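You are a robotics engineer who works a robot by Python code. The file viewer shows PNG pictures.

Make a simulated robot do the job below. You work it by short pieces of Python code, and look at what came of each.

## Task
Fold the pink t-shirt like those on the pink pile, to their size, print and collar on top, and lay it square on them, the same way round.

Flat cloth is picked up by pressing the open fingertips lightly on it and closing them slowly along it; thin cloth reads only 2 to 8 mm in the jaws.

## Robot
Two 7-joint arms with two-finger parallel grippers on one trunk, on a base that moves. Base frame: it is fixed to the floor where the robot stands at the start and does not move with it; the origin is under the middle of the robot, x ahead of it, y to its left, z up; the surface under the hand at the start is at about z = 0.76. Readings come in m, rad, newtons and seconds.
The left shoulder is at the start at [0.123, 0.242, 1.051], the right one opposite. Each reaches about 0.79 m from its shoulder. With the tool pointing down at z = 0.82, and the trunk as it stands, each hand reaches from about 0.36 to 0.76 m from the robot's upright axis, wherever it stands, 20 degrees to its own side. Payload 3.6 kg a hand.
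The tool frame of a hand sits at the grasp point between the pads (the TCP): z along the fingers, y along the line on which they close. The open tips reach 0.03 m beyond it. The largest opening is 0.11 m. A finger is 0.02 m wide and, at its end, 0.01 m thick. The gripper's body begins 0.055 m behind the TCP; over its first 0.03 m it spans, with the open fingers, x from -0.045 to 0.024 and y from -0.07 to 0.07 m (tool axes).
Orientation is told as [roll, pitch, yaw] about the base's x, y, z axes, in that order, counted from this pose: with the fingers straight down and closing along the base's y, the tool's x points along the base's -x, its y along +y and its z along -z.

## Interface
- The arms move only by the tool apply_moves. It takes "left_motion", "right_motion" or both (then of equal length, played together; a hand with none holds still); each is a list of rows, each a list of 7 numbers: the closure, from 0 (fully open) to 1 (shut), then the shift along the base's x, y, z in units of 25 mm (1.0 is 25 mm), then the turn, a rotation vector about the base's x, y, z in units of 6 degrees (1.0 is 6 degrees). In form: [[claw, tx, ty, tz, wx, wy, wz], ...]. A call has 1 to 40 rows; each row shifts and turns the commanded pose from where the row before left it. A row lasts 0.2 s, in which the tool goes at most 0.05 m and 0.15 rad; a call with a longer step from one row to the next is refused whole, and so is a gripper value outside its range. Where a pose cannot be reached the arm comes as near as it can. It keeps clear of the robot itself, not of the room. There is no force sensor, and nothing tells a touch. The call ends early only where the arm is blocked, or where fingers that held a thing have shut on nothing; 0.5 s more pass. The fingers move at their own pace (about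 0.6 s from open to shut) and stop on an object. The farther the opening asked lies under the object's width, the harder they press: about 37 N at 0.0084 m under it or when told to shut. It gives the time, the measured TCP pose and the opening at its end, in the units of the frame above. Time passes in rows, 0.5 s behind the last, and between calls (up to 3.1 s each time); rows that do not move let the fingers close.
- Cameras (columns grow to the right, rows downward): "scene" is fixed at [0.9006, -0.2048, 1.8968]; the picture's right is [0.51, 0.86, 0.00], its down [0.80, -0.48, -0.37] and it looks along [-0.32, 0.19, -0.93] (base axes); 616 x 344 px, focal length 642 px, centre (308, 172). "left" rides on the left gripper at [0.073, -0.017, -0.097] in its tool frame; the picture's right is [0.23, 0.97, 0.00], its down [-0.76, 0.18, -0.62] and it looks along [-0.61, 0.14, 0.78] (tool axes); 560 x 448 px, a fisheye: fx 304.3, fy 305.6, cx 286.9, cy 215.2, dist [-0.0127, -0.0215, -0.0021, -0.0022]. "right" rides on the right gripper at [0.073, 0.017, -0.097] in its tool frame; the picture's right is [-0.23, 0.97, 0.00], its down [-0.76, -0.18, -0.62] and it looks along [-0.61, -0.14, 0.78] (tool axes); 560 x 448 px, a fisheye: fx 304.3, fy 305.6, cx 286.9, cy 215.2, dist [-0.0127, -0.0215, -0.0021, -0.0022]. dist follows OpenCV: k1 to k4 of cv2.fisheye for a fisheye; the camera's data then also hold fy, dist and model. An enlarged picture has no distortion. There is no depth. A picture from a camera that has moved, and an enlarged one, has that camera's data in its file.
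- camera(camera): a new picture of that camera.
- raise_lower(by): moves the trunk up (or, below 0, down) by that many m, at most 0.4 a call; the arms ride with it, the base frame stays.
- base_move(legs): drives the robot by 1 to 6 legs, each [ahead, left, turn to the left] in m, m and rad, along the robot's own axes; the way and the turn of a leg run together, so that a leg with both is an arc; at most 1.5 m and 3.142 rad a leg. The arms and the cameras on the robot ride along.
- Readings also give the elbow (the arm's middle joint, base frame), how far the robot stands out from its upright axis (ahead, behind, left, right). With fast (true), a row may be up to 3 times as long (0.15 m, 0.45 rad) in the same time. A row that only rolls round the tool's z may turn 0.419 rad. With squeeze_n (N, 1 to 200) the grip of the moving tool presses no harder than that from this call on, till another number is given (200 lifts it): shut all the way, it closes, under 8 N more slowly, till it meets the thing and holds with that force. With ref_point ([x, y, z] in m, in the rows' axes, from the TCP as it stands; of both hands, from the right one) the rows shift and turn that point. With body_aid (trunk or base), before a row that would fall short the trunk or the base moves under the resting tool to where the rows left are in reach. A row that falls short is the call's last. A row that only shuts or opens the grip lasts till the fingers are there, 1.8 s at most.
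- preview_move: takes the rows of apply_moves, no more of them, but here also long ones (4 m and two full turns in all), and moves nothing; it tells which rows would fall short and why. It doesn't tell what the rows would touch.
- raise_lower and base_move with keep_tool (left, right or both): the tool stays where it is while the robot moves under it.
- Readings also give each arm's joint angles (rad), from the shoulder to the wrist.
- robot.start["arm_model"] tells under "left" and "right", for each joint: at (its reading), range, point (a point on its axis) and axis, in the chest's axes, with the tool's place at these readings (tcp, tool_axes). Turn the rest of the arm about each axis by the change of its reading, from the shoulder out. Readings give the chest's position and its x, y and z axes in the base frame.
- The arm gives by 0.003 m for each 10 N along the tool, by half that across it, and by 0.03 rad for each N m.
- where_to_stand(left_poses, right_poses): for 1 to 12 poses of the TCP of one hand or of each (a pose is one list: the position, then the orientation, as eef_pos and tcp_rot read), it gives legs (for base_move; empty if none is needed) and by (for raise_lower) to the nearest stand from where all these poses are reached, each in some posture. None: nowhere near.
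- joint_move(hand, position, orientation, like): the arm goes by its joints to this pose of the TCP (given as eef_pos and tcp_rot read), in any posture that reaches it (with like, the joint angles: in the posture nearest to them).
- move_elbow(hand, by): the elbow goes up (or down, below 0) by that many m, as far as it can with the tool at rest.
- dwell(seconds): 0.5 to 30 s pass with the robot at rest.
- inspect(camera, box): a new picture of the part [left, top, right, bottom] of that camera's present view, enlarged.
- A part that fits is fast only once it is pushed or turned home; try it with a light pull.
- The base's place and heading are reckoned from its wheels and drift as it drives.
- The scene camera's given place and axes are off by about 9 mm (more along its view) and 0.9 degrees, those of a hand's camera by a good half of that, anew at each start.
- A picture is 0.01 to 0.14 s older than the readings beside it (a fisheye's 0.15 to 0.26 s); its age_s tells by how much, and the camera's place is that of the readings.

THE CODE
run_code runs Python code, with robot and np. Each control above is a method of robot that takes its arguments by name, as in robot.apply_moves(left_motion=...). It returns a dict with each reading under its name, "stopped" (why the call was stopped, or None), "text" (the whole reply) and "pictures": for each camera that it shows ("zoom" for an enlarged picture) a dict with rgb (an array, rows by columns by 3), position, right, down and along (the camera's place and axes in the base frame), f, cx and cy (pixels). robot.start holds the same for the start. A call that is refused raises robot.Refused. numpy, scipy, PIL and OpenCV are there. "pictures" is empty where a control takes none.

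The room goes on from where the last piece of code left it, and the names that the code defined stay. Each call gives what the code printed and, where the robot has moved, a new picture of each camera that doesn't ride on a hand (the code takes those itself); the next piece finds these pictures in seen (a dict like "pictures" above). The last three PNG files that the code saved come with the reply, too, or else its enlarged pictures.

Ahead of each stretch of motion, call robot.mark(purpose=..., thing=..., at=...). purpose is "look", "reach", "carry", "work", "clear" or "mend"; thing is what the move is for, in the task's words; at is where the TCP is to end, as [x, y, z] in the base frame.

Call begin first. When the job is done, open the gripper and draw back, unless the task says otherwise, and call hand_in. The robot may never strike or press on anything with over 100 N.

Request:
begin()

```text
The code runs in /workdir/runs/start0.
time: 0.0
left_eef_pos: [0.509, 0.1179, 1.0835]
left_tcp_rot: [0.0, 0.002, 0.009]
left_grip_width: 0.11
left_joint angles: [2.489, 0.48, -1.717, 1.588, 2.857, -2.121, 1.845]
left_elbow: [0.36, 0.3599, 1.2179]
right_eef_pos: [0.4451, -0.2672, 1.0025]
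right_tcp_rot: [0.0, 0.002, 0.009]
right_grip_width: 0.11
right_joint angles: [2.674, 1.007, -2.053, 2.087, -1.723, 1.916, -2.791]
right_elbow: [0.2619, -0.492, 1.179]
trunk travel left (down, up): [-0.17, 0.593]
robot x, y, heading: [-0.0001, -0.0009, -0.002]
stands out: [0.57, 0.27, 0.43, 0.56]
chest position: [0.1041, -0.0003, 1.057]
chest axes: [[0.9577, 0.0, -0.2877], [0.0, 1.0, 0.0001], [0.2877, -0.0001, 0.9577]]
at 0 s; pictures: scene
```

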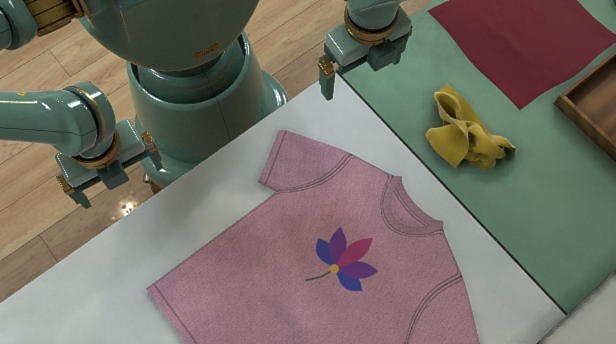

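```python
from PIL import Image
import cv2, json
print(robot.start.keys())
for k,v in robot.start.items():
    if k not in ('pictures','text'): print(k, v)
def save(p,name):
    Image.fromarray(p['rgb']).save(name)
P={}
for c in ['scene','left','right']:
    r=robot.camera(camera=c)
    p=r['pictures'][c]
    P[c]=p
    print(c,{k:v for k,v in p.items() if k!='rgb'})
    Image.fromarray(p['rgb']).resize((p['rgb'].shape[1]*2,p['rgb'].shape[0]*2),Image.LANCZOS).save(c+'0.png')
```

```text
dict_keys(['stopped', 'text', 'time', 'left_eef_pos', 'left_tcp_rot', 'left_grip_width', 'left_joint angles', 'left_elbow', 'right_eef_pos', 'right_tcp_rot', 'right_grip_width', 'right_joint angles', 'right_elbow', 'trunk travel left (down, up)', 'robot x, y, heading', 'stands out', 'chest position', 'chest axes', 'pictures', 'arm_model'])
stopped None
time 0.0
left_eef_pos [0.509, 0.1179, 1.0835]
left_tcp_rot [0.0, 0.002, 0.009]
left_grip_width 0.11
left_joint angles [2.489, 0.48, -1.717, 1.588, 2.857, -2.121, 1.845]
left_elbow [0.36, 0.3599, 1.2179]
right_eef_pos [0.4451, -0.2672, 1.0025]
right_tcp_rot [0.0, 0.002, 0.009]
right_grip_width 0.11
right_joint angles [2.674, 1.007, -2.053, 2.087, -1.723, 1.916, -2.791]
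right_elbow [0.2619, -0.492, 1.179]
trunk travel left (down, up) [-0.17, 0.593]
robot x, y, heading [-0.0001, -0.0009, -0.002]
stands out [0.57, 0.27, 0.43, 0.56]
chest position [0.1041, -0.0003, 1.057]
chest axes [[0.9577, 0.0, -0.2877], [0.0, 1.0, 0.0001], [0.2877, -0.0001, 0.9577]]
arm_model {'left': {'at': [2.48971, 0.47979, -1.71688, 1.5879, 2.8578, -2.12023, 1.84499], 'range': [[-1.15192, 2.96706], [-0.40143, 2.56563], [-2.56563, 2.56563], [0.03491, 2.51327], [-2.86234, 2.86234], [-2.86234, 2.86234], [-3.00197, 3.00197]], 'point': [[0.0192, 0.1738, 0.0001], [0.0192, 0.2418, 0.0001], [0.0696, 0.285, 0.0661], [0.1985, 0.3602, 0.2282], [0.2497, 0.2916, 0.2732], [0.3247, 0.1182, 0.3247], [0.3405, 0.1182, 0.272]], 'axis': [[0.0, -1.0, 0.0001], [-0.7953, 0.0001, 0.6062], [-0.5378, -0.4616, -0.7055], [0.7461, 0.129, -0.6532], [-0.3832, 0.8855, -0.2629], [-0.9439, 0.2274, 0.2393], [-0.2869, 0.0005, 0.958]], 'slides': [False, False, False, False, False, False, False], 'tcp': [0.3792, 0.1181, 0.1426], 'tool_axes': [[-0.9579, -0.0089, -0.2869], [-0.0084, 1.0, -0.0031], [0.2869, -0.0005, -0.958]]}, 'right': {'at': [2.67384, 1.00688, -2.05286, 2.08759, -1.72334, 1.9155, -2.79078], 'range': [[-1.15192, 2.96706], [-0.40143, 2.56563], [-2.56563, 2.56563], [0.03491, 2.51327], [-2.86234, 2.86234], [-2.86234, 2.86234], [-3.00197, 3.00197]], 'point': [[0.0192, -0.1736, 0.0001], [0.0192, -0.2416, 0.0001], [0.0418, -0.3207, 0.0448], [0.1162, -0.4915, 0.1625], [0.1824, -0.4297, 0.1963], [0.287, -0.2672, 0.2284], [0.3028, -0.2672, 0.1757]], 'axis': [[0.0, -1.0, 0.0001], [0.8929, -0.0001, -0.4503], [0.2407, -0.8451, 0.4773], [-0.6147, 0.2479, 0.7488], [0.5342, 0.8293, 0.1639], [-0.1487, 0.8108, -0.5661], [0.2869, 0.0006, -0.958]], 'slides': [False, False, False, False, False, False, False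], 'tcp': [0.3415, -0.2671, 0.0464], 'tool_axes': [[-0.9579, -0.0091, -0.2869], [-0.0089, 1.0, -0.002], [0.2869, 0.0006, -0.958]]}}
scene {'position': array([ 0.9006, -0.2048,  1.8968]), 'right': array([0.5137, 0.8579, 0.    ]), 'down': array([ 0.7954, -0.4763, -0.3747]), 'along': array([-0.3215,  0.1925, -0.9271]), 'f': 641.9, 'cx': 308.0, 'cy': 172.0, 'age_s': 0.087}
left {'position': array([0.4361, 0.1002, 1.1816]), 'right': array([-0.2366,  0.9716,  0.001 ]), 'down': array([0.7609, 0.1846, 0.6221]), 'along': array([ 0.6043,  0.148 , -0.7829]), 'f': 304.3, 'cx': 286.9, 'cy': 215.2, 'fy': 305.6, 'dist': array([-0.0127, -0.0215, -0.0021, -0.0022]), 'model': 'fisheye', 'age_s': 0.182}
right {'position': array([ 0.3725, -0.2502,  1.1   ]), 'right': array([0.2178, 0.976 , 0.0014]), 'down': array([ 0.764 , -0.1714,  0.622 ]), 'along': array([ 0.6074, -0.1344, -0.783 ]), 'f': 304.3, 'cx': 286.9, 'cy': 215.2, 'fy': 305.6, 'dist': array([-0.0127, -0.0215, -0.0021, -0.0022]), 'model': 'fisheye', 'age_s': 0.178}
at 0 s; pictures: scene0.png, left0.png, right0.png
```

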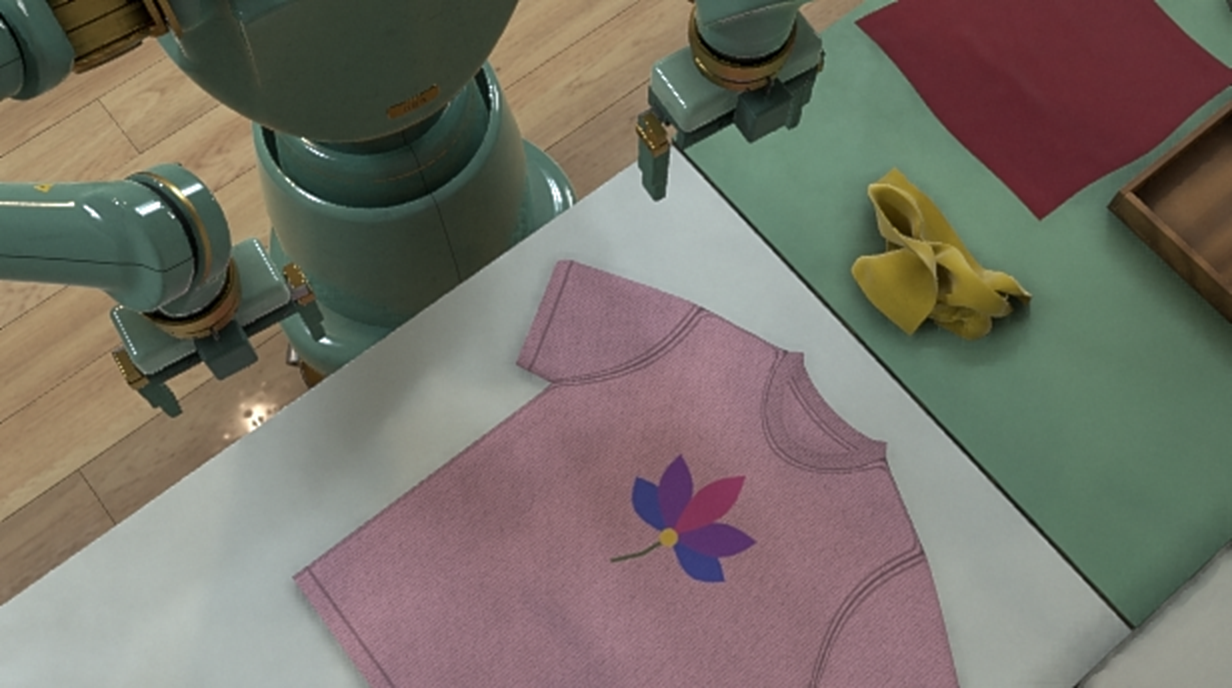

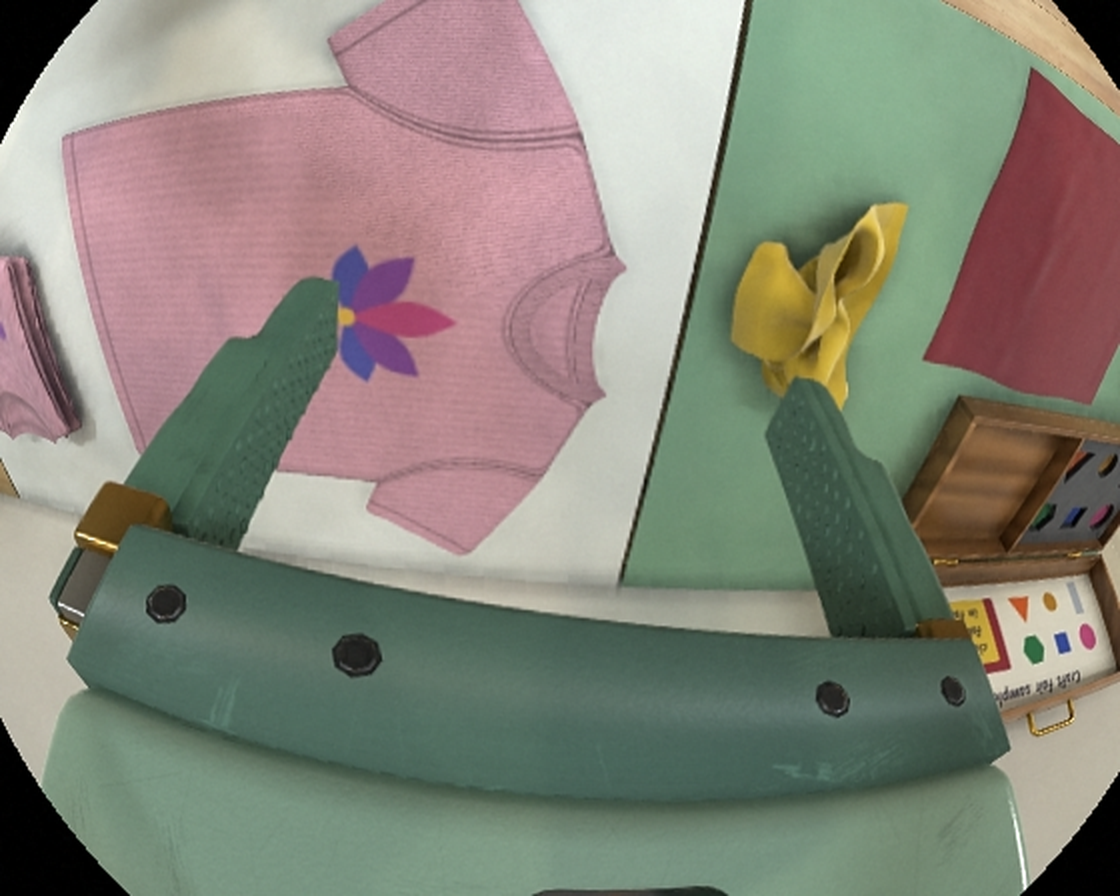

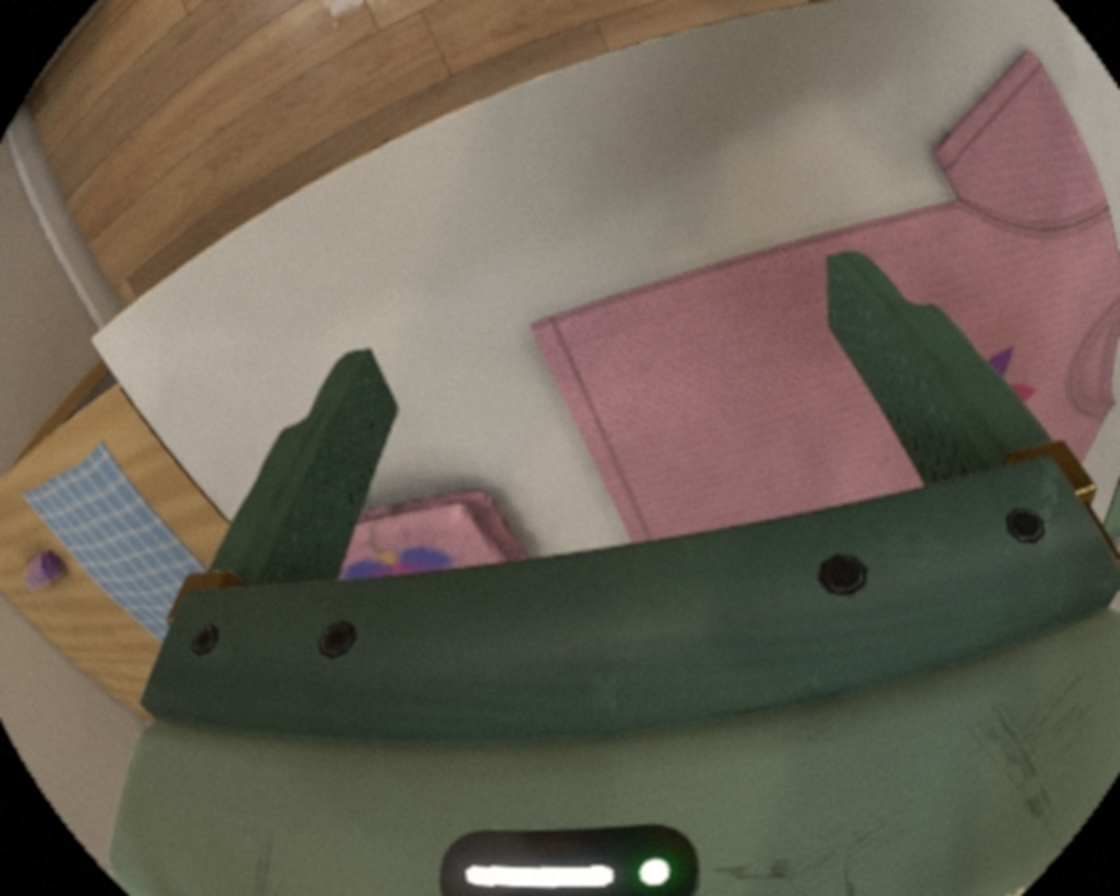

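```python
def proj(p,X):
    X=np.asarray(X,float)
    d=X-p['position']
    x=d@p['right'];y=d@p['down'];z=d@p['along']
    if p.get('model')=='fisheye':
        r=np.hypot(x,y);th=np.arctan2(r,z);k=p['dist']
        td=th*(1+k[0]*th**2+k[1]*th**4+k[2]*th**6+k[3]*th**8)
        s=td/np.maximum(r,1e-9)
        u=p['cx']+p['f']*x*s;v=p['cy']+p['fy']*y*s
        u=np.where(th<1.35,u,-1000)
    else:
        u=p['cx']+p['f']*x/z;v=p['cy']+p.get('fy',p['f'])*y/z
        u=np.where(z>0,u,-1000)
    return np.stack([u,v],-1)
def ray(p,u,v):
    a=(u-p['cx'])/p['f'];b=(v-p['cy'])/p.get('fy',p['f'])
    if p.get('model')=='fisheye':
        td=np.hypot(a,b);k=p['dist'];th=td
        for i in range(30):
            th=td/(1+k[0]*th**2+k[1]*th**4+k[2]*th**6+k[3]*th**8)
        d=np.array([a/td*np.sin(th),b/td*np.sin(th),np.cos(th)])
    else: d=np.array([a,b,1.]);d/=np.linalg.norm(d)
    return d[0]*p['right']+d[1]*p['down']+d[2]*p['along']
def hit(p,u,v,z=0.76):
    d=ray(p,u,v);return p['position']+d*(z-p['position'][2])/d[2]
def ortho(p,name=None,z=0.76,xr=(0.2,1.15),yr=(-0.9,0.45),res=0.001,grid=0.05,pts=None):
    # up=+x, left=+y
    xs=np.arange(xr[1],xr[0],-res);ys=np.arange(yr[1],yr[0],-res)
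    X,Y=np.meshgrid(xs,ys,indexing='ij')
    uv=proj(p,np.stack([X,Y,np.full_like(X,z)],-1)).astype(np.float32)
    im=cv2.remap(p['rgb'],uv[...,0],uv[...,1],cv2.INTER_CUBIC)
    if grid:
        ov=im.copy()
        for x in np.arange(np.ceil(xr[0]/grid)*grid,xr[1],grid):
            r=int(round((xr[1]-x)/res));cv2.line(ov,(0,r),(im.shape[1],r),(0,255,255),1)
        for y in np.arange(np.ceil(yr[0]/grid)*grid,yr[1],grid):
            c=int(round((yr[1]-y)/res));cv2.line(ov,(c,0),(c,im.shape[0]),(0,255,255),1)
        im=cv2.addWeighted(im,0.75,ov,0.25,0)
        for x in np.arange(np.ceil(xr[0]/grid)*grid,xr[1],grid):
            r=int(round((xr[1]-x)/res));cv2.putText(im,'%.2f'%x,(2,r+4),0,0.42,(255,255,0),1)
        for y in np.arange(np.ceil(yr[0]/grid)*grid,yr[1],grid):
            c=int(round((yr[1]-y)/res));cv2.putText(im,'%.2f'%y,(c-18,12),0,0.38,(255,255,0),1)
    if pts is not None:
        for q in pts: cv2.circle(im,(int(round((yr[1]-q[1])/res)),int(round((xr[1]-q[0])/res))),4,(255,0,0),1)
    if name: Image.fromarray(im).save(name)
    return im
for c in P: ortho(P[c],'o_'+c+'.png')
```

```text
at 0 s; pictures: o_scene.png, o_left.png, o_right.png
```

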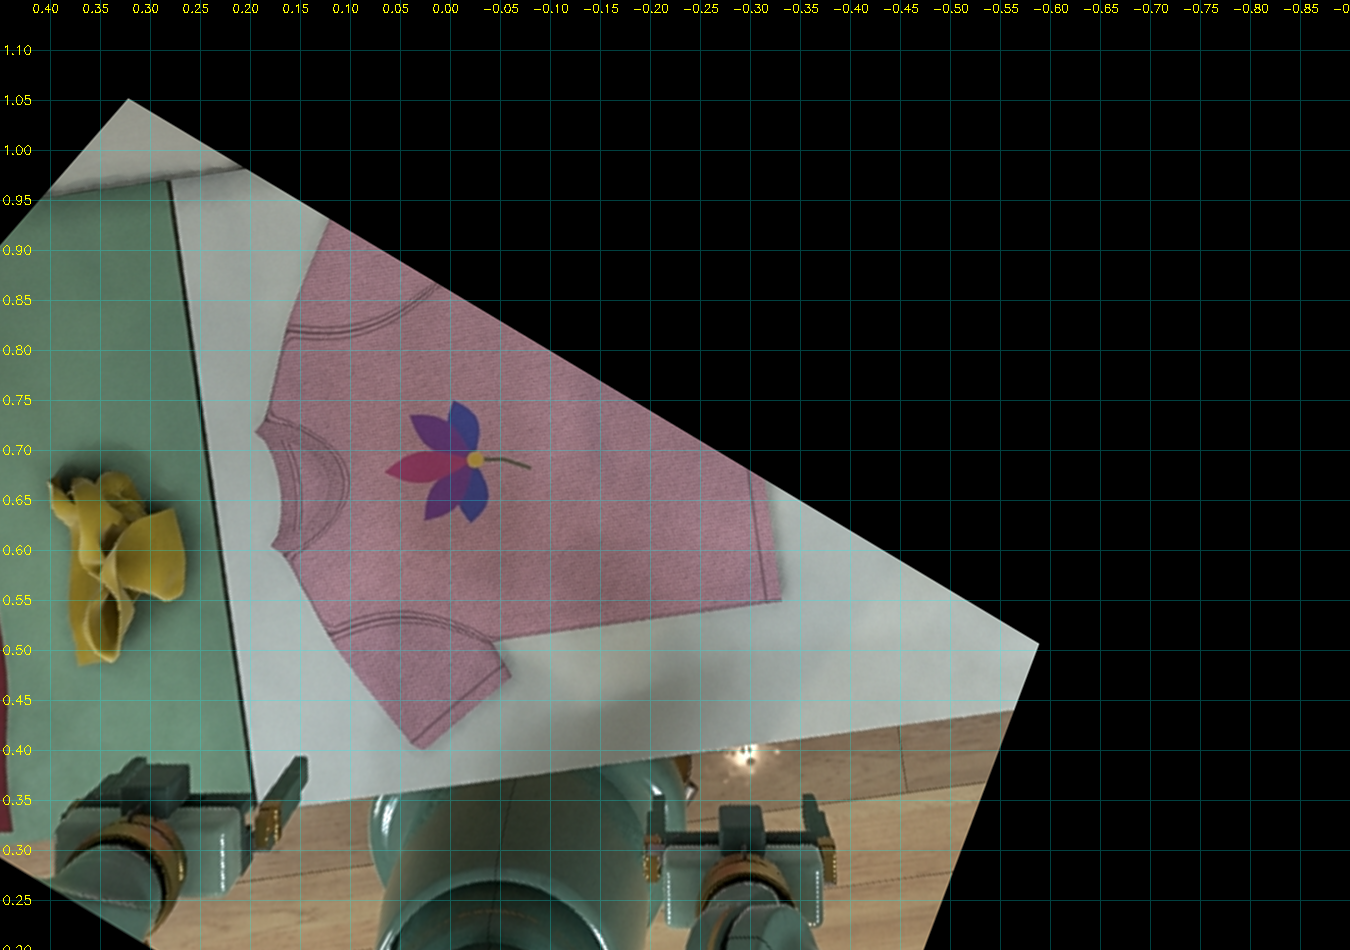

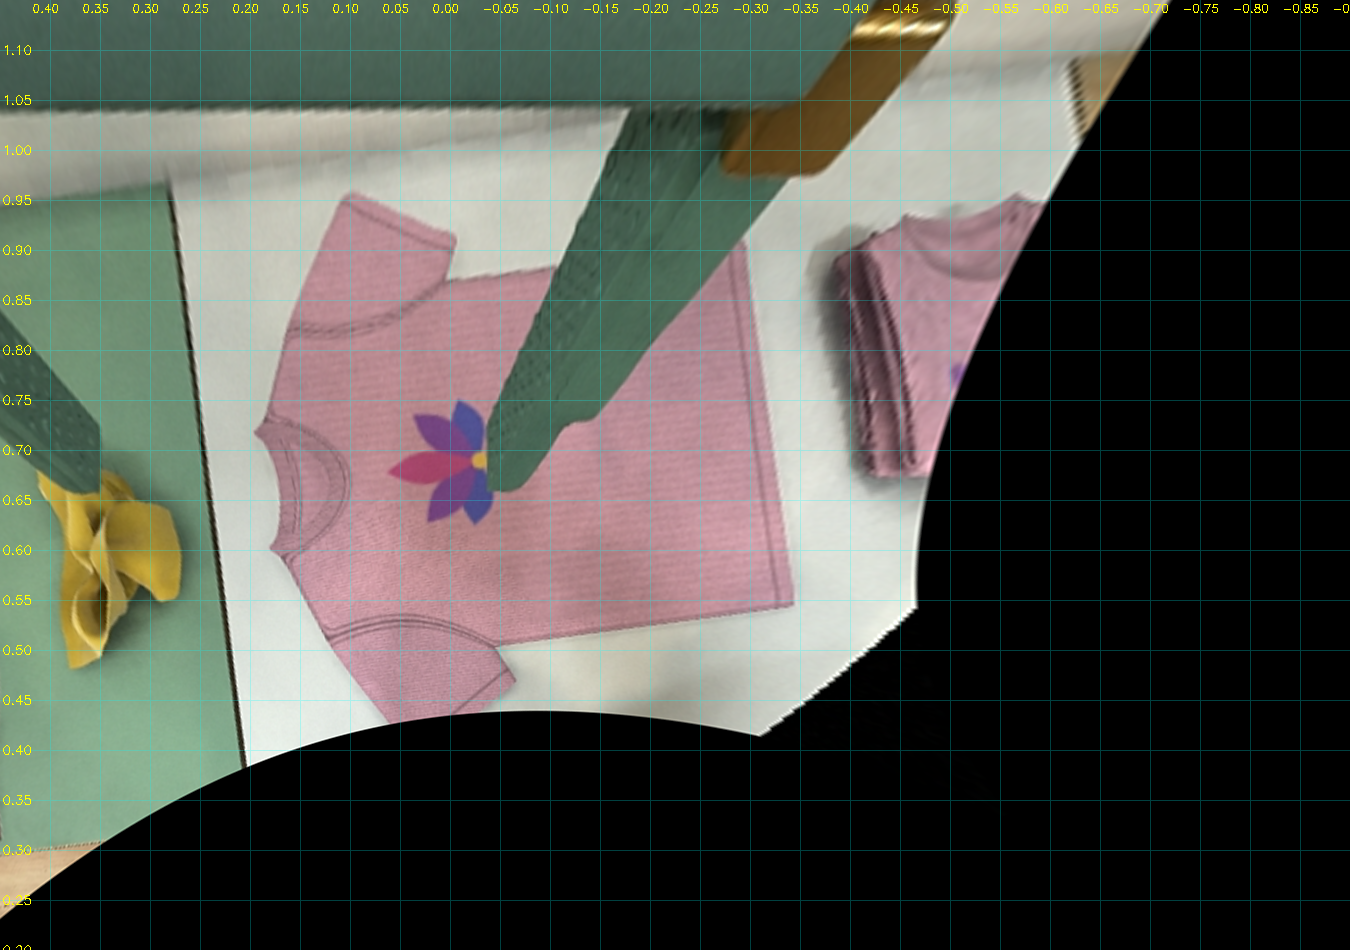

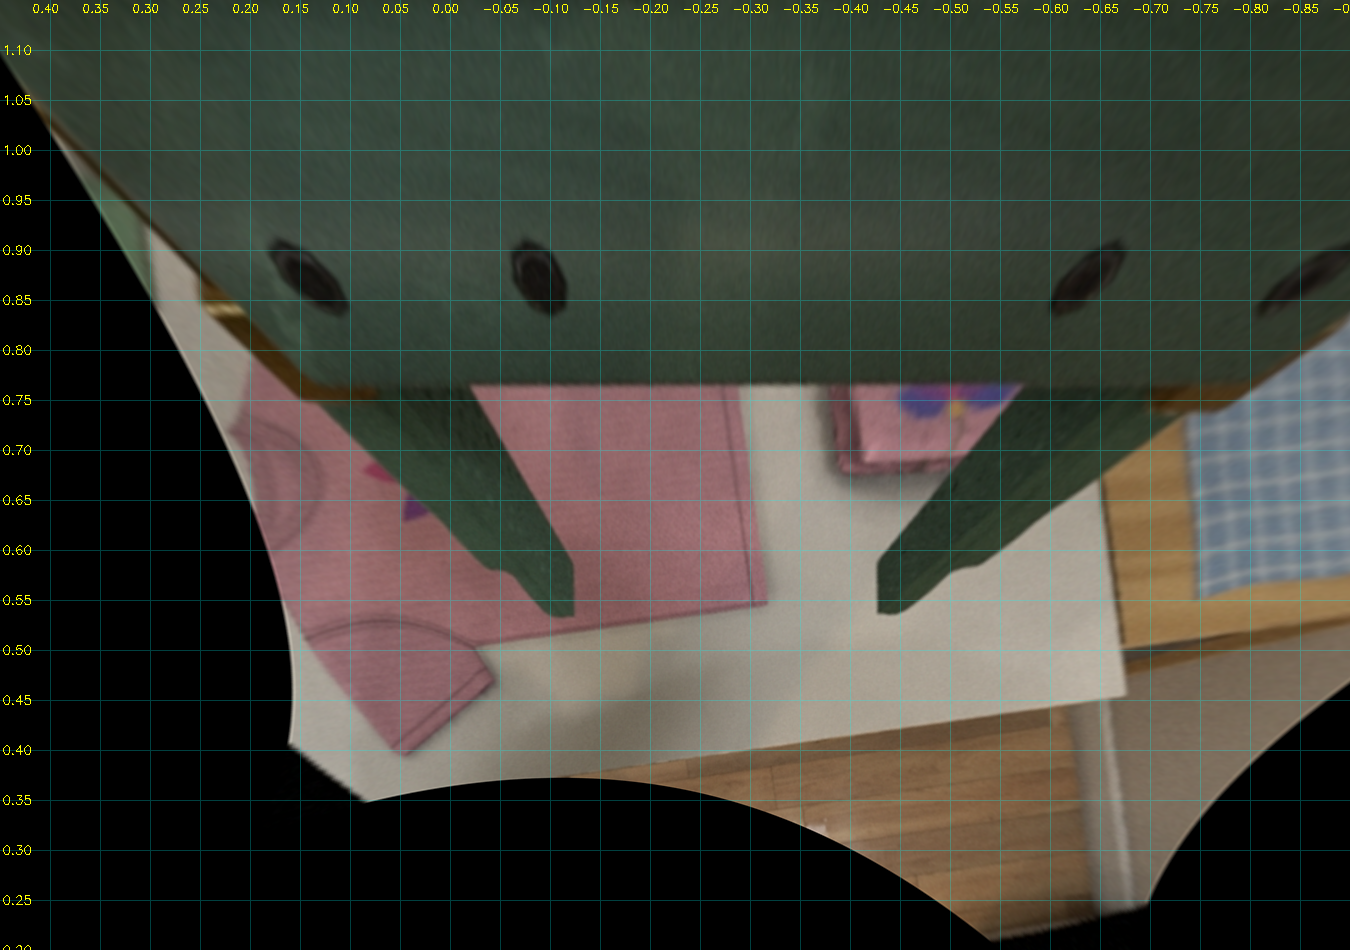

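```python
r=robot.inspect(camera='left',box=[0,110,90,240]); Z1=r['pictures']['zoom']; print({k:v for k,v in Z1.items() if k!='rgb'},Z1['rgb'].shape); save(Z1,'z1.png')
r=robot.inspect(camera='right',box=[160,225,280,305]); Z2=r['pictures']['zoom']; print({k:v for k,v in Z2.items() if k!='rgb'},Z2['rgb'].shape); save(Z2,'z2.png')
print(r['text'])
```

```text
{'position': array([0.4361, 0.1002, 1.1816]), 'right': array([-0.2366,  0.9716,  0.001 ]), 'down': array([0.7609, 0.1846, 0.6221]), 'along': array([ 0.6043,  0.148 , -0.7829]), 'f': 636.0, 'cx': 1047.9, 'cy': 430.4, 'age_s': 0.182} (560, 560, 3)
{'position': array([ 0.3725, -0.2502,  1.1   ]), 'right': array([0.2178, 0.976 , 0.0014]), 'down': array([ 0.764 , -0.1714,  0.622 ]), 'along': array([ 0.6074, -0.1344, -0.783 ]), 'f': 1280.3, 'cx': 589.0, 'cy': 51.5, 'age_s': 0.178} (560, 560, 3)
4.21 times; it has an f, cx and cy of its own
at 0 s; pictures: z1.png, z2.png
```

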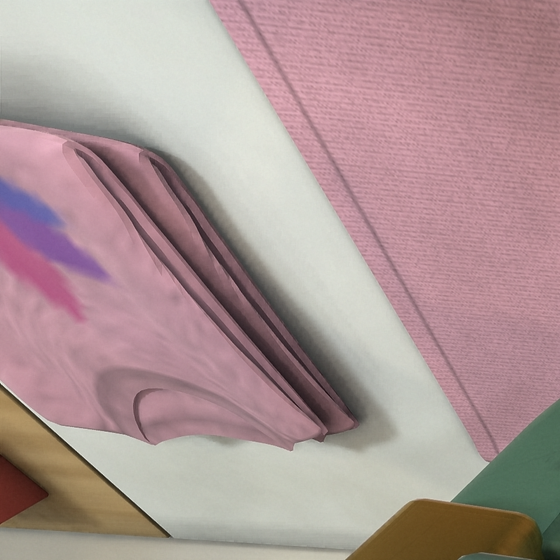

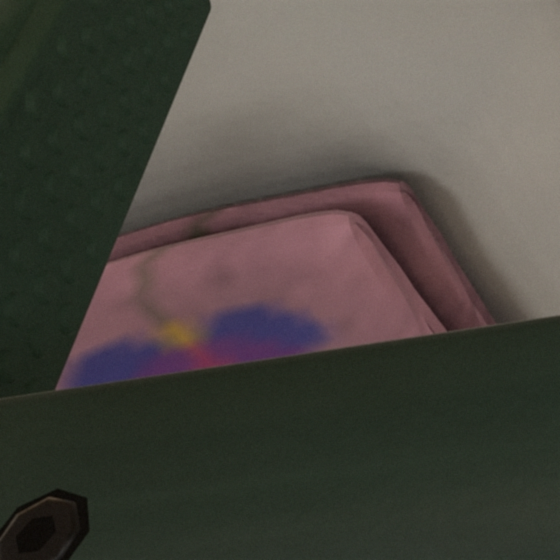

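```python
r=robot.inspect(camera='left',box=[0,90,20,240]); Z3=r['pictures']['zoom']; print({k:v for k,v in Z3.items() if k!='rgb'},Z3['rgb'].shape); save(Z3,'z3.png')
ortho(Z3,'oz3.png',z=0.79,xr=(0.55,1.05),yr=(-0.75,-0.25),res=0.0005)
ortho(Z1,'oz1.png',z=0.79,xr=(0.55,1.05),yr=(-0.75,-0.25),res=0.0005)
```

```text
{'position': array([0.4361, 0.1002, 1.1816]), 'right': array([-0.2366,  0.9716,  0.001 ]), 'down': array([0.7609, 0.1846, 0.6221]), 'along': array([ 0.6043,  0.148 , -0.7829]), 'f': 634.7, 'cx': 1233.1, 'cy': 478.4, 'age_s': 0.182} (560, 560, 3)
at 0 s; pictures: z3.png, oz3.png, oz1.png
```

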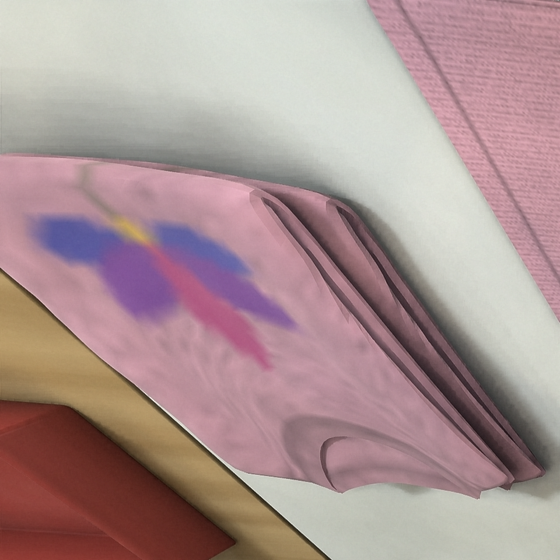

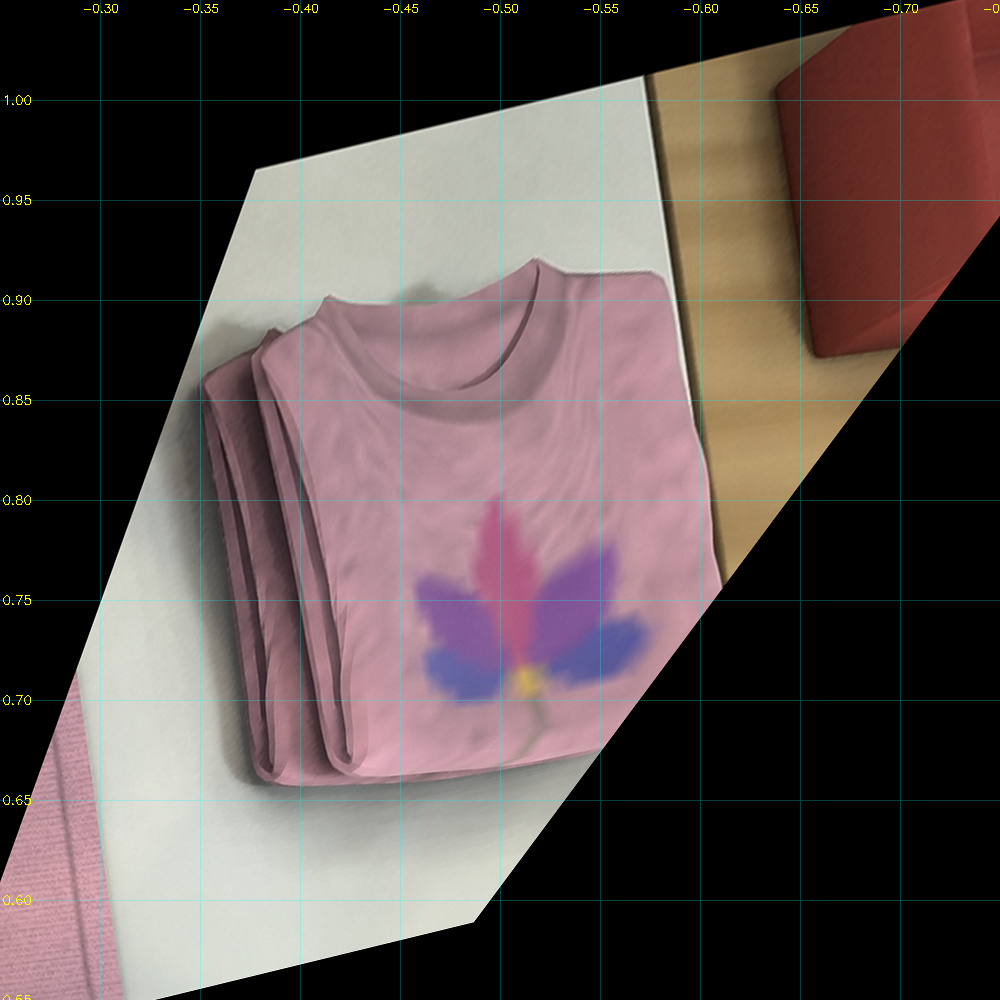

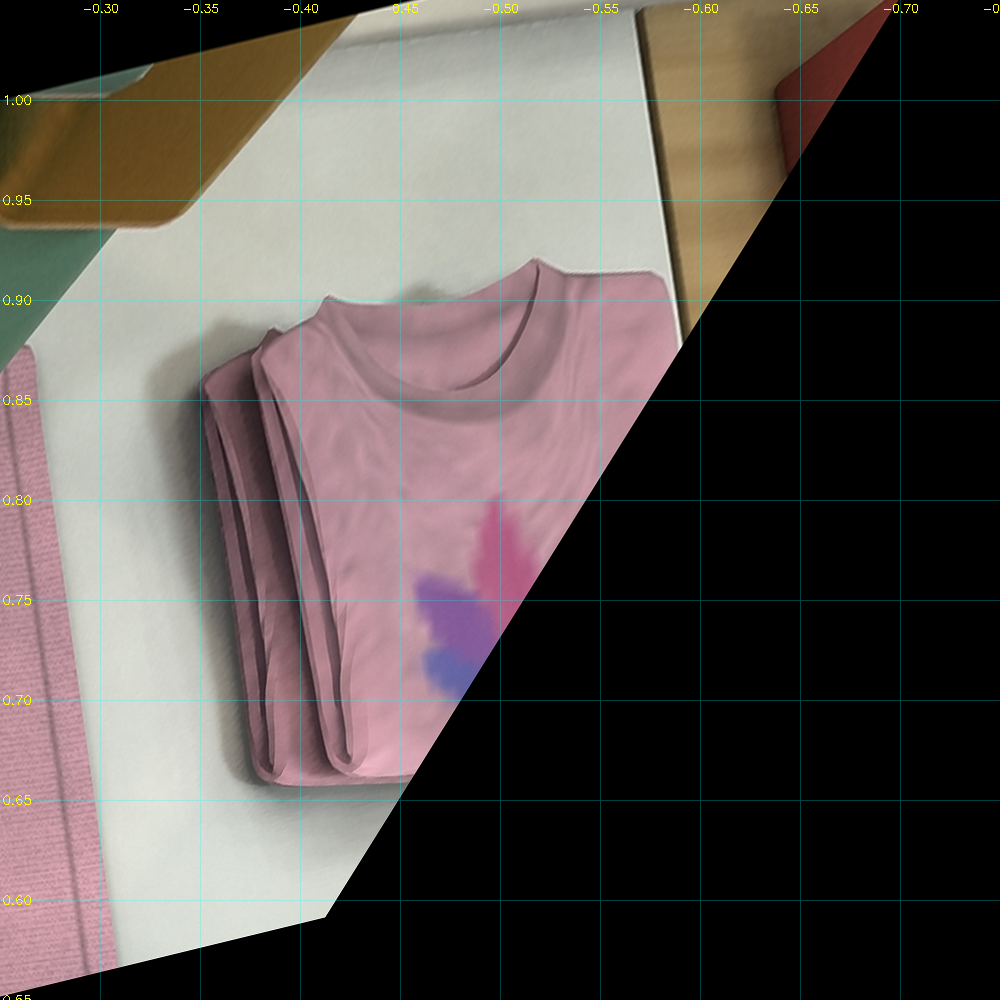

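```python
r=robot.inspect(camera='left',box=[235,115,335,215]); Z4=r['pictures']['zoom']; save(Z4,'z4.png')
r=robot.inspect(camera='right',box=[250,140,320,210]); Z5=r['pictures']['zoom']; save(Z5,'z5.png')
r=robot.inspect(camera='scene',box=[120,260,220,344]); Z6=r['pictures']['zoom']; save(Z6,'z6.png')
```

```text
at 0 s; pictures: z4.png, z5.png, z6.png
```

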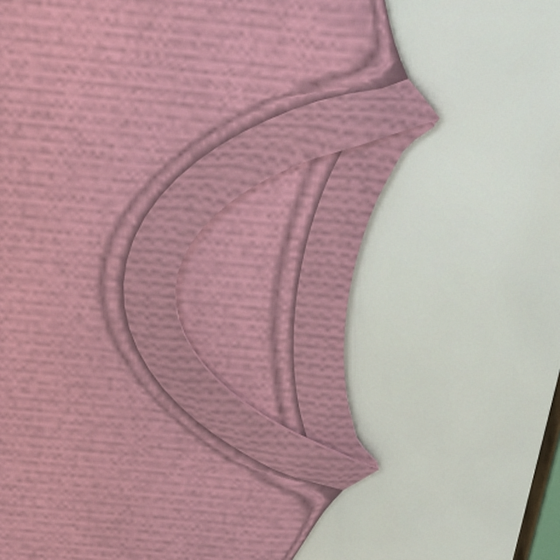

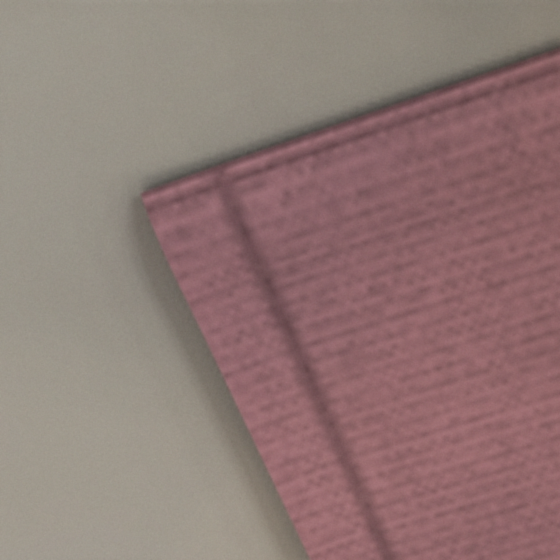

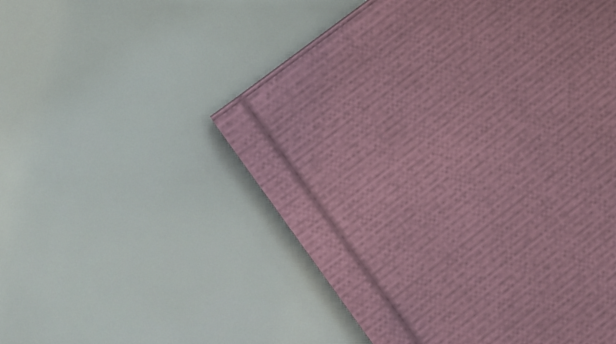

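```python
import time
from scipy.spatial.transform import Rotation as Rot
from scipy.optimize import least_squares
def zoom_at(cam,pbase,X,half=20):
    u,v=proj(pbase,X)
    H,W=pbase['rgb'].shape[:2]
    box=[max(0,u-half),max(0,v-half),min(W,u+half),min(H,v+half)]
    return robot.inspect(camera=cam,box=[float(b) for b in box])['pictures']['zoom']
# approximate features per camera at z=.76
F={'colF':dict(scene=(0.719,0.195),left=(0.719,0.195),right=(0.72,0.222)),
   'colN':dict(scene=(0.604,0.178),left=(0.602,0.18)),
   'pet':dict(scene=(0.678,0.065),left=(0.678,0.062),right=(0.68,0.088)),
   'slvN1':dict(scene=(0.401,0.028),right=(0.395,0.045)),
   'slvN2':dict(scene=(0.474,-0.061),left=(0.469,-0.065),right=(0.468,-0.044)),
   'hemN':dict(scene=(0.55,-0.331),left=(0.545,-0.344),right=(0.546,-0.317)),
   'slvF1':dict(left=(0.956,0.098)),
   'slvF2':dict(left=(0.913,-0.006)),
   'hemF':dict(left=(0.91,-0.294)),
   }
t0=time.time()
tiles=[];ZZ={}
for k,d in F.items():
    row=[]
    for c in ['scene','left','right']:
        if c in d:
            x,y=d[c]
            z=zoom_at(c,P[c],np.array([x,y,0.76]),25)
            ZZ[k,c]=z
            im=ortho(z,xr=(x-0.02,x+0.02),yr=(y-0.02,y+0.02),res=0.00025,grid=None)[:160,:160].copy()
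            for g in range(0,160,20):
                im[g,::4]=(0,255,255);im[::4,g]=(0,255,255)
            cv2.putText(im,k+' '+c,(2,12),0,0.4,(255,255,0),1)
        else: im=np.zeros((160,160,3),np.uint8)
        row.append(im)
    tiles.append(np.vstack(row))
Image.fromarray(np.hstack(tiles)).save('t.png')
print(time.time()-t0)
```

```text
9.081190586090088
at 0 s; pictures: t.png
```

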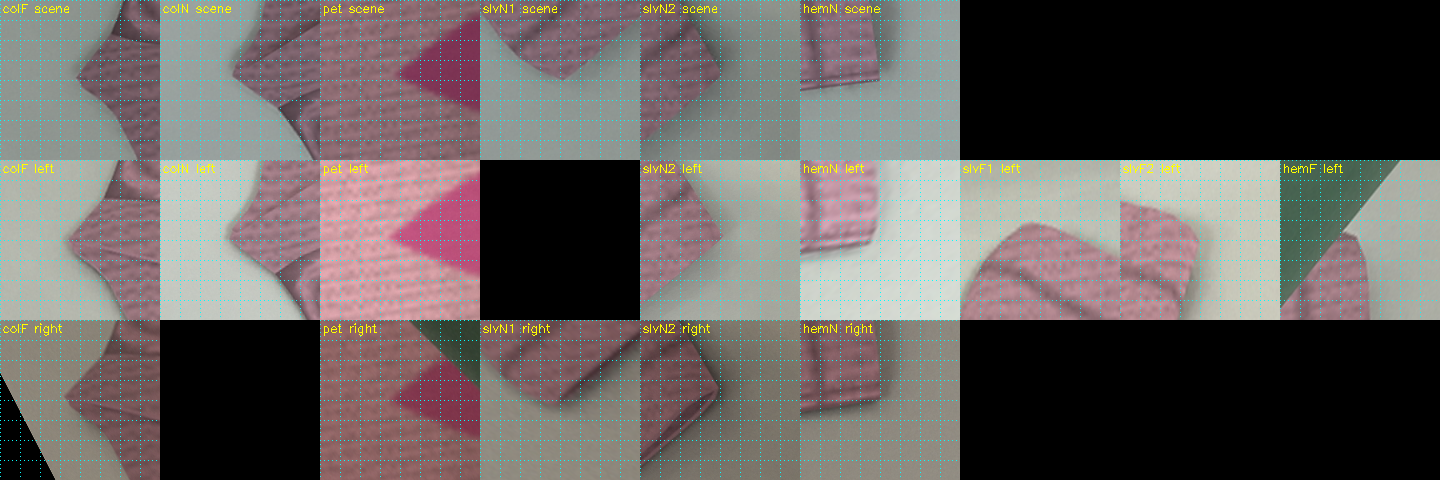

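```python
z=zoom_at('right',P['right'],np.array([0.435,0.0,0.76]),35); save(z,'z1.png')
off={('colF','scene'):(77,77),('colF','left'):(67,80),('colF','right'):(65,76),
('colN','scene'):(73,75),('colN','left'):(67,78),
('pet','scene'):(77,73),('pet','left'):(69,78),('pet','right'):(70,78),
('slvN1','scene'):(84,79),('slvN1','right'):(78,82),
('slvN2','scene'):(81,70),('slvN2','left'):(81,78),('slvN2','right'):(80,68),
('hemN','scene'):(79,79),('hemN','left'):(71,83),('hemN','right'):(80,78),
('slvF1','left'):(70,63),('slvF2','left'):(78,72),('hemF','left'):(76,76)}
obs=[]
for (k,c),(a,b) in off.items():
    x,y=F[k][c]; X=np.array([x+0.02-b*0.00025,y+0.02-a*0.00025,0.76])
    d=X-P[c]['position'];obs.append((k,c,d/np.linalg.norm(d)))
keys=list(F)
cams=['scene','left','right']
sig={'scene':(0.006,np.radians(0.55)),'left':(0.004,np.radians(0.45)),'right':(0.004,np.radians(0.45))}
def res(v):
    z=v[0];r=[]
    C={c:v[1+6*i:7+6*i] for i,c in enumerate(cams)}
    Q=v[19:].reshape(-1,2)
    for k,c,d in obs:
        o=P[c]['position']+C[c][:3];dd=Rot.from_rotvec(C[c][3:]).apply(d)
        h=o+dd*(z-o[2])/dd[2]
        r+=list((h[:2]-Q[keys.index(k)])/0.0007)
    for c in cams:
        r+=list(C[c][:3]/sig[c][0])+list(C[c][3:]/sig[c][1])
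    return np.array(r)
v0=np.r_[0.77,np.zeros(18),np.array([list(F[k].values())[0] for k in keys]).ravel()]
s=least_squares(res,v0)
cov=np.linalg.inv(s.jac.T@s.jac)
np.set_printoptions(precision=4,suppress=True,linewidth=160)
print('z',s.x[0],np.sqrt(cov[0,0]),s.cost)
for i,c in enumerate(cams): print(c,s.x[1+6*i:7+6*i])
for i,k in enumerate(keys): print(k,s.x[19+2*i:21+2*i])
CAL0=s.x.copy()
```

```text
z 0.7689532199012714 0.004581671880783059 6.331463908203559
scene [-0.005   0.0021  0.0008  0.0037  0.0039  0.    ]
left [ 0.0002  0.0028 -0.0037  0.0021 -0.0005  0.0034]
right [ 0.002  -0.0037  0.0034 -0.009   0.0076 -0.006 ]
colF [0.711  0.1999]
colN [0.5976 0.1846]
pet [0.6719 0.0707]
slvN1 [0.3947 0.0318]
slvN2 [ 0.4694 -0.0561]
hemN [ 0.5427 -0.3236]
slvF1 [0.9452 0.1059]
slvF2 [0.9014 0.0029]
hemF [ 0.8978 -0.2754]
at 0 s; pictures: z1.png
```

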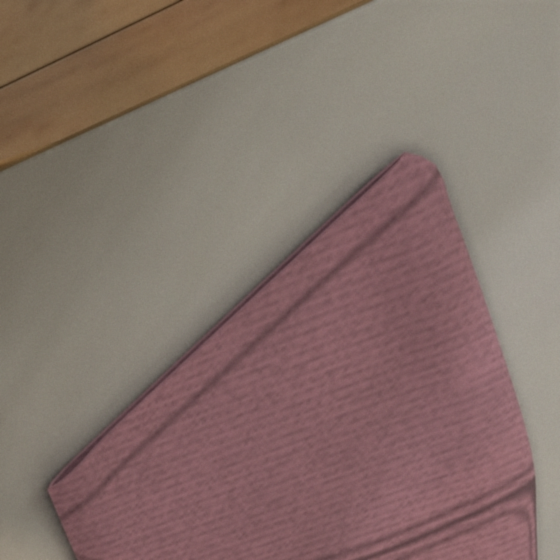

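```python
z=robot.inspect(camera='scene',box=[90,20,330,230])['pictures']['zoom']
Image.fromarray(z['rgb']).resize((1232,688),Image.LANCZOS).save('z1.png')
PHI=np.radians(7.6)
EU=np.array([np.cos(PHI),np.sin(PHI),0]);EV=np.array([-np.sin(PHI),np.cos(PHI),0]);EZ=np.array([0,0,1.])
def W(u,v,z): return u*EU+v*EV+z*EZ
def UV(X): X=np.asarray(X); return np.array([X@EU,X@EV,X[2]])
for yl,yr in [(-90,90),(90,-90),(90,90),(-90,-90)]:
    r=robot.where_to_stand(left_poses=[list(W(0.774,0.06,0.79))+[0,0,PHI+np.radians(yl)]],right_poses=[list(W(0.774,-0.37,0.79))+[0,0,PHI+np.radians(yr)]])
    print(yl,yr,r['text'])
```

```text
-90 90 legs: [[0.3, -0.15, 0.0]]
by: 0.1
90 -90 legs: [[0.3, -0.15, 0.0]]
by: 0.1
90 90 legs: [[0.3, -0.15, 0.0]]
by: 0.1
-90 -90 legs: [[0.3, -0.15, 0.0]]
by: 0.1
at 0 s; pictures: scene, z1.png
```

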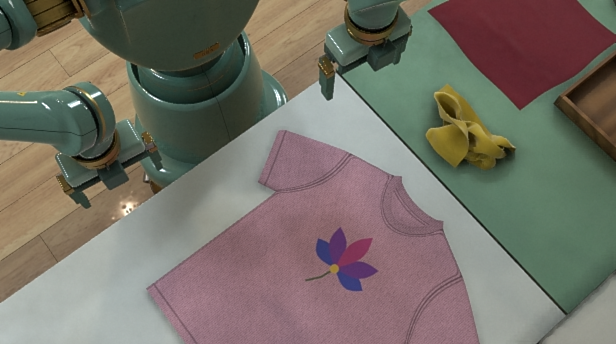

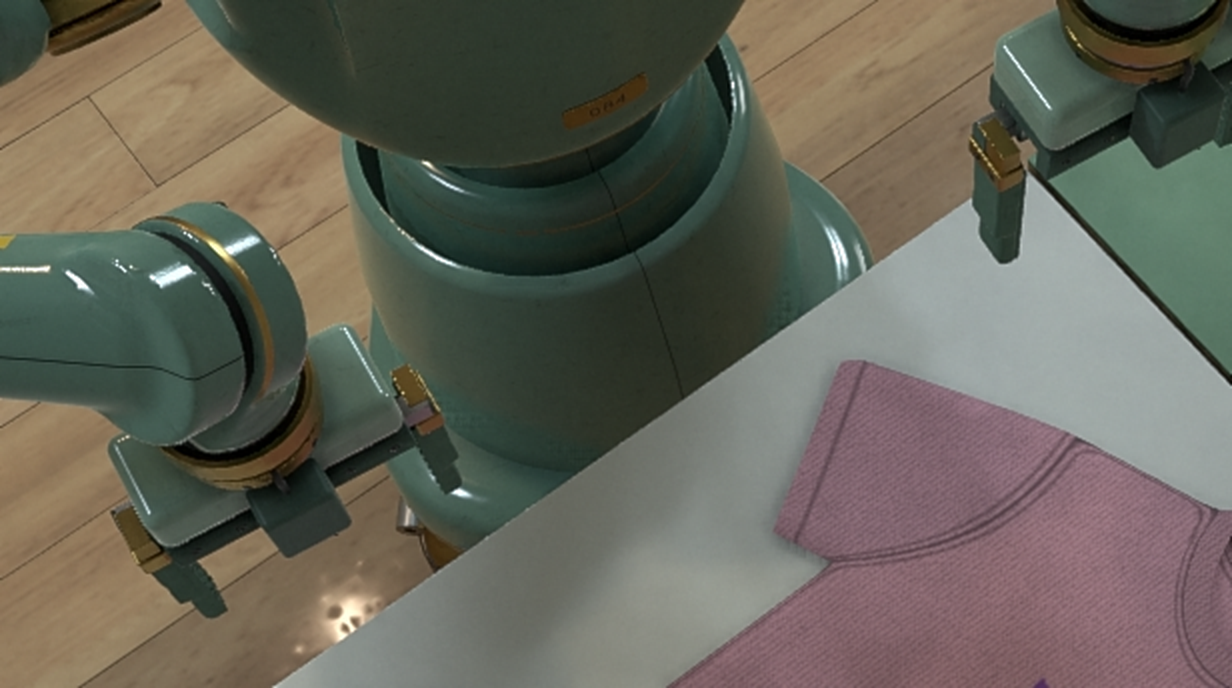

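```python
AM=robot.start['arm_model']
R0=np.array([[-1,0,0],[0,1,0],[0,0,-1.]])  # columns: tool x,y,z
def rpy2R(r): return Rot.from_euler('xyz',r).as_matrix()@R0
def R2rpy(R): return Rot.from_matrix(R@R0.T).as_euler('xyz')
def fk(h,q,full=False):
    m=AM[h];R=np.eye(3);t=np.zeros(3);pts=[];axs=[]
    for i in range(7):
        a=np.array(m['axis'][i]);a=a/np.linalg.norm(a);p=np.array(m['point'][i])
        pts.append(R@p+t);axs.append(R@a)
        Ri=Rot.from_rotvec(a*(q[i]-m['at'][i])).as_matrix()
        t=t+R@(p-Ri@p);R=R@Ri
    T=np.array(m['tool_axes']).T
    if full: return R@np.array(m['tcp'])+t,R@T,np.array(pts),np.array(axs)
    return R@np.array(m['tcp'])+t,R@T
ST=robot.start
def chest(st): return np.array(st['chest position']),np.array(st['chest axes']).T
cp,cR=chest(ST)
for h in ['left','right']:
    p,R,pts,axs=fk(h,ST[h+'_joint angles'],True)
    print(cp+cR@p,R2rpy(cR@R));print(pts@cR.T+cp)
def rows_to(p0,R0_,p1,R1,n,claw=0):
    w=Rot.from_matrix(R1@R0_.T).as_rotvec()
    return [[claw]+list((p1-p0)/n/0.025)+list(w/n/np.radians(6)) for i in range(n)]
for yaw in [-90,90,0]:
  for x in [0.66,0.72,0.78]:
    rows=rows_to(np.array(ST['left_eef_pos']),rpy2R(ST['left_tcp_rot']),np.array([x,0.22,0.793]),rpy2R([0,0,np.radians(yaw)]),15)
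    r=robot.preview_move(left_motion=rows);print(yaw,x,r['text'])
```

```text
[0.5085 0.1181 1.0842] [0.0006 0.0007 0.0088]
[[0.1225 0.1735 1.0516]
 [0.1225 0.2415 1.0516]
 [0.1898 0.2847 1.1003]
 [0.36   0.3599 1.2183]
 [0.422  0.2913 1.2466]
 [0.5087 0.118  1.2743]
 [0.5086 0.118  1.2192]]
[ 0.4445 -0.2675  1.0032] [0.001  0.0013 0.0084]
[[ 0.1225 -0.1739  1.0516]
 [ 0.1225 -0.2419  1.0515]
 [ 0.157  -0.321   1.0878]
 [ 0.2621 -0.4918  1.1791]
 [ 0.3353 -0.4301  1.1925]
 [ 0.4448 -0.2677  1.1932]
 [ 0.4447 -0.2676  1.1382]]
-90 0.66 every row is in reach
-90 0.72 every row is in reach
-90 0.78 left hand would fall short: row 13, 14, 15 (row 13: the arm is stretched; short by 0.028 m and 0.105 rad; the last pose is in reach with the trunk moved by -0.15 m; with body_aid the robot looks for a place from which the rows are in reach)
90 0.66 every row is in reach
90 0.72 every row is in reach
90 0.78 left hand would fall short: row 13, 14, 15 (row 13: the arm is stretched; short by 0.028 m and 0.105 rad; the last pose is in reach with the trunk moved by -0.15 m; with body_aid the robot looks for a place from which the rows are in reach)
0 0.66 every row is in reach
0 0.72 every row is in reach
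0 0.78 left hand would fall short: row 13, 14, 15 (row 13: the arm is stretched; short by 0.028 m and 0.0 rad; the last pose is in reach with the trunk moved by -0.15 m; with body_aid the robot looks for a place from which the rows are in reach)
at 0 s; pictures: scene
```

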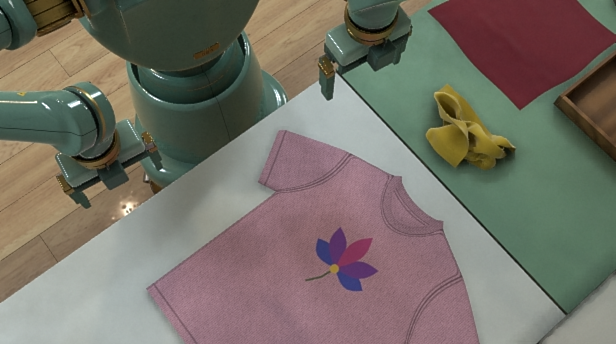

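```python
for x,y,z in [(0.75,0.22,0.793),(0.765,0.22,0.793),(0.80,0.22,0.793),(0.83,0.22,0.793),(0.86,0.22,0.793),(0.74,0.08,0.84),(0.78,0.08,0.84),(0.82,0.08,0.84)]:
    rows=rows_to(np.array(ST['left_eef_pos']),rpy2R(ST['left_tcp_rot']),np.array([x,y,z]),rpy2R([0,0,-np.pi/2]),15)
    r=robot.preview_move(left_motion=rows);print(x,y,r['text'])
def corr(p,c,cal=None):
    i=cams.index(c);v=CAL0[1+6*i:7+6*i];q=dict(p);Rr=Rot.from_rotvec(v[3:])
    q['position']=p['position']+v[:3]
    for k in ['right','down','along']: q[k]=Rr.apply(p[k])
    return q
def tri(lst):
    A=np.zeros((3,3));b=np.zeros(3)
    for p,u,v in lst:
        d=ray(p,u,v);M=np.eye(3)-np.outer(d,d);A+=M;b+=M@p['position']
    X=np.linalg.solve(A,b)
    return X,[np.linalg.norm(np.cross(X-p['position'],ray(p,u,v))) for p,u,v in lst]
L3=corr(Z3,'left');R2_=corr(Z2,'right')
for nm,a,b in [('yellow',(133,231),(178,333)),('topcorner',(252,190),(350,214)),('lowcorner',(332,200),(402,184))]:
    X,e=tri([(L3,*a),(R2_,*b)]);print(nm,X,UV(X),e)
```

```text
0.75 0.22 left hand would fall short: row 14, 15 (row 14: the arm is stretched; short by 0.016 m and 0.07 rad; the last pose is in reach with the trunk moved by -0.1 m; with body_aid the robot looks for a place from which the rows are in reach)
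0.765 0.22 left hand would fall short: row 13, 14, 15 (row 13: the arm is stretched; short by 0.009 m and 0.035 rad; the last pose is in reach with the trunk moved by -0.1 m; with body_aid the robot looks for a place from which the rows are in reach)
0.8 0.22 left hand would fall short: row 12, 13, 14, 15 (row 12: the arm is stretched; short by 0.024 m and 0.087 rad; no clear posture reaches the last pose from here; it does with the base 0.1 m ahead and 0.0 to the left and the trunk moved by -0.15; with body_aid the robot looks for a place from which the rows are in reach)
0.83 0.22 left hand would fall short: row 11, 12, 13, 14, 15 (row 11: the arm is stretched; short by 0.029 m and 0.105 rad; no clear posture reaches the last pose from here; it does with the base 0.1 m ahead and 0.0 to the left and the trunk moved by -0.15; with body_aid the robot looks for a place from which the rows are in reach)
0.86 0.22 left hand would fall short: row 10, 11, 12, 13, 14, 15 (row 10: the arm is stretched; short by 0.028 m and 0.087 rad; no clear posture reaches the last pose from here; it does with the base 0.2 m ahead and 0.0 to the left; with body_aid the robot looks for a place from which the rows are in reach)
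0.74 0.08 left hand would fall short: row 13, 14, 15 (row 13: the arm is stretched; short by 0.005 m and 0.017 rad; the last pose is in reach with the trunk moved by -0.1 m; with body_aid the robot looks for a place from which the rows are in reach)
0.78 0.08 left hand would fall short: row 11, 12, 13, 14, 15 (row 11: the arm is stretched; short by 0.004 m and 0.017 rad; no clear posture reaches the last pose from here; it does with the base 0.1 m ahead and 0.0 to the left and the trunk moved by -0.15; with body_aid the robot looks for a place from which the rows are in reach)
0.82 0.08 left hand would fall short: row 10, 11, 12, 13, 14, 15 (row 10: the arm is stretched; short by 0.014 m and 0.052 rad; no clear posture reaches the last pose from here; it does with the base 0.2 m ahead and 0.0 to the left; with body_aid the robot looks for a place from which the rows are in reach)
yellow [ 0.7026 -0.487   0.7988] [ 0.6321 -0.5756  0.7988] [np.float64(3.503411955869434e-05), np.float64(4.146456777481107e-05)]
topcorner [ 0.6592 -0.4051  0.798 ] [ 0.5998 -0.4887  0.798 ] [np.float64(0.0006963791019264749), np.float64(0.0006970763663953992)]
lowcorner [ 0.6677 -0.3921  0.7768] [ 0.61   -0.477   0.7768] [np.float64(2.588825315965234e-05), np.float64(3.979052453198945e-05)]
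at 0 s; pictures: scene
```

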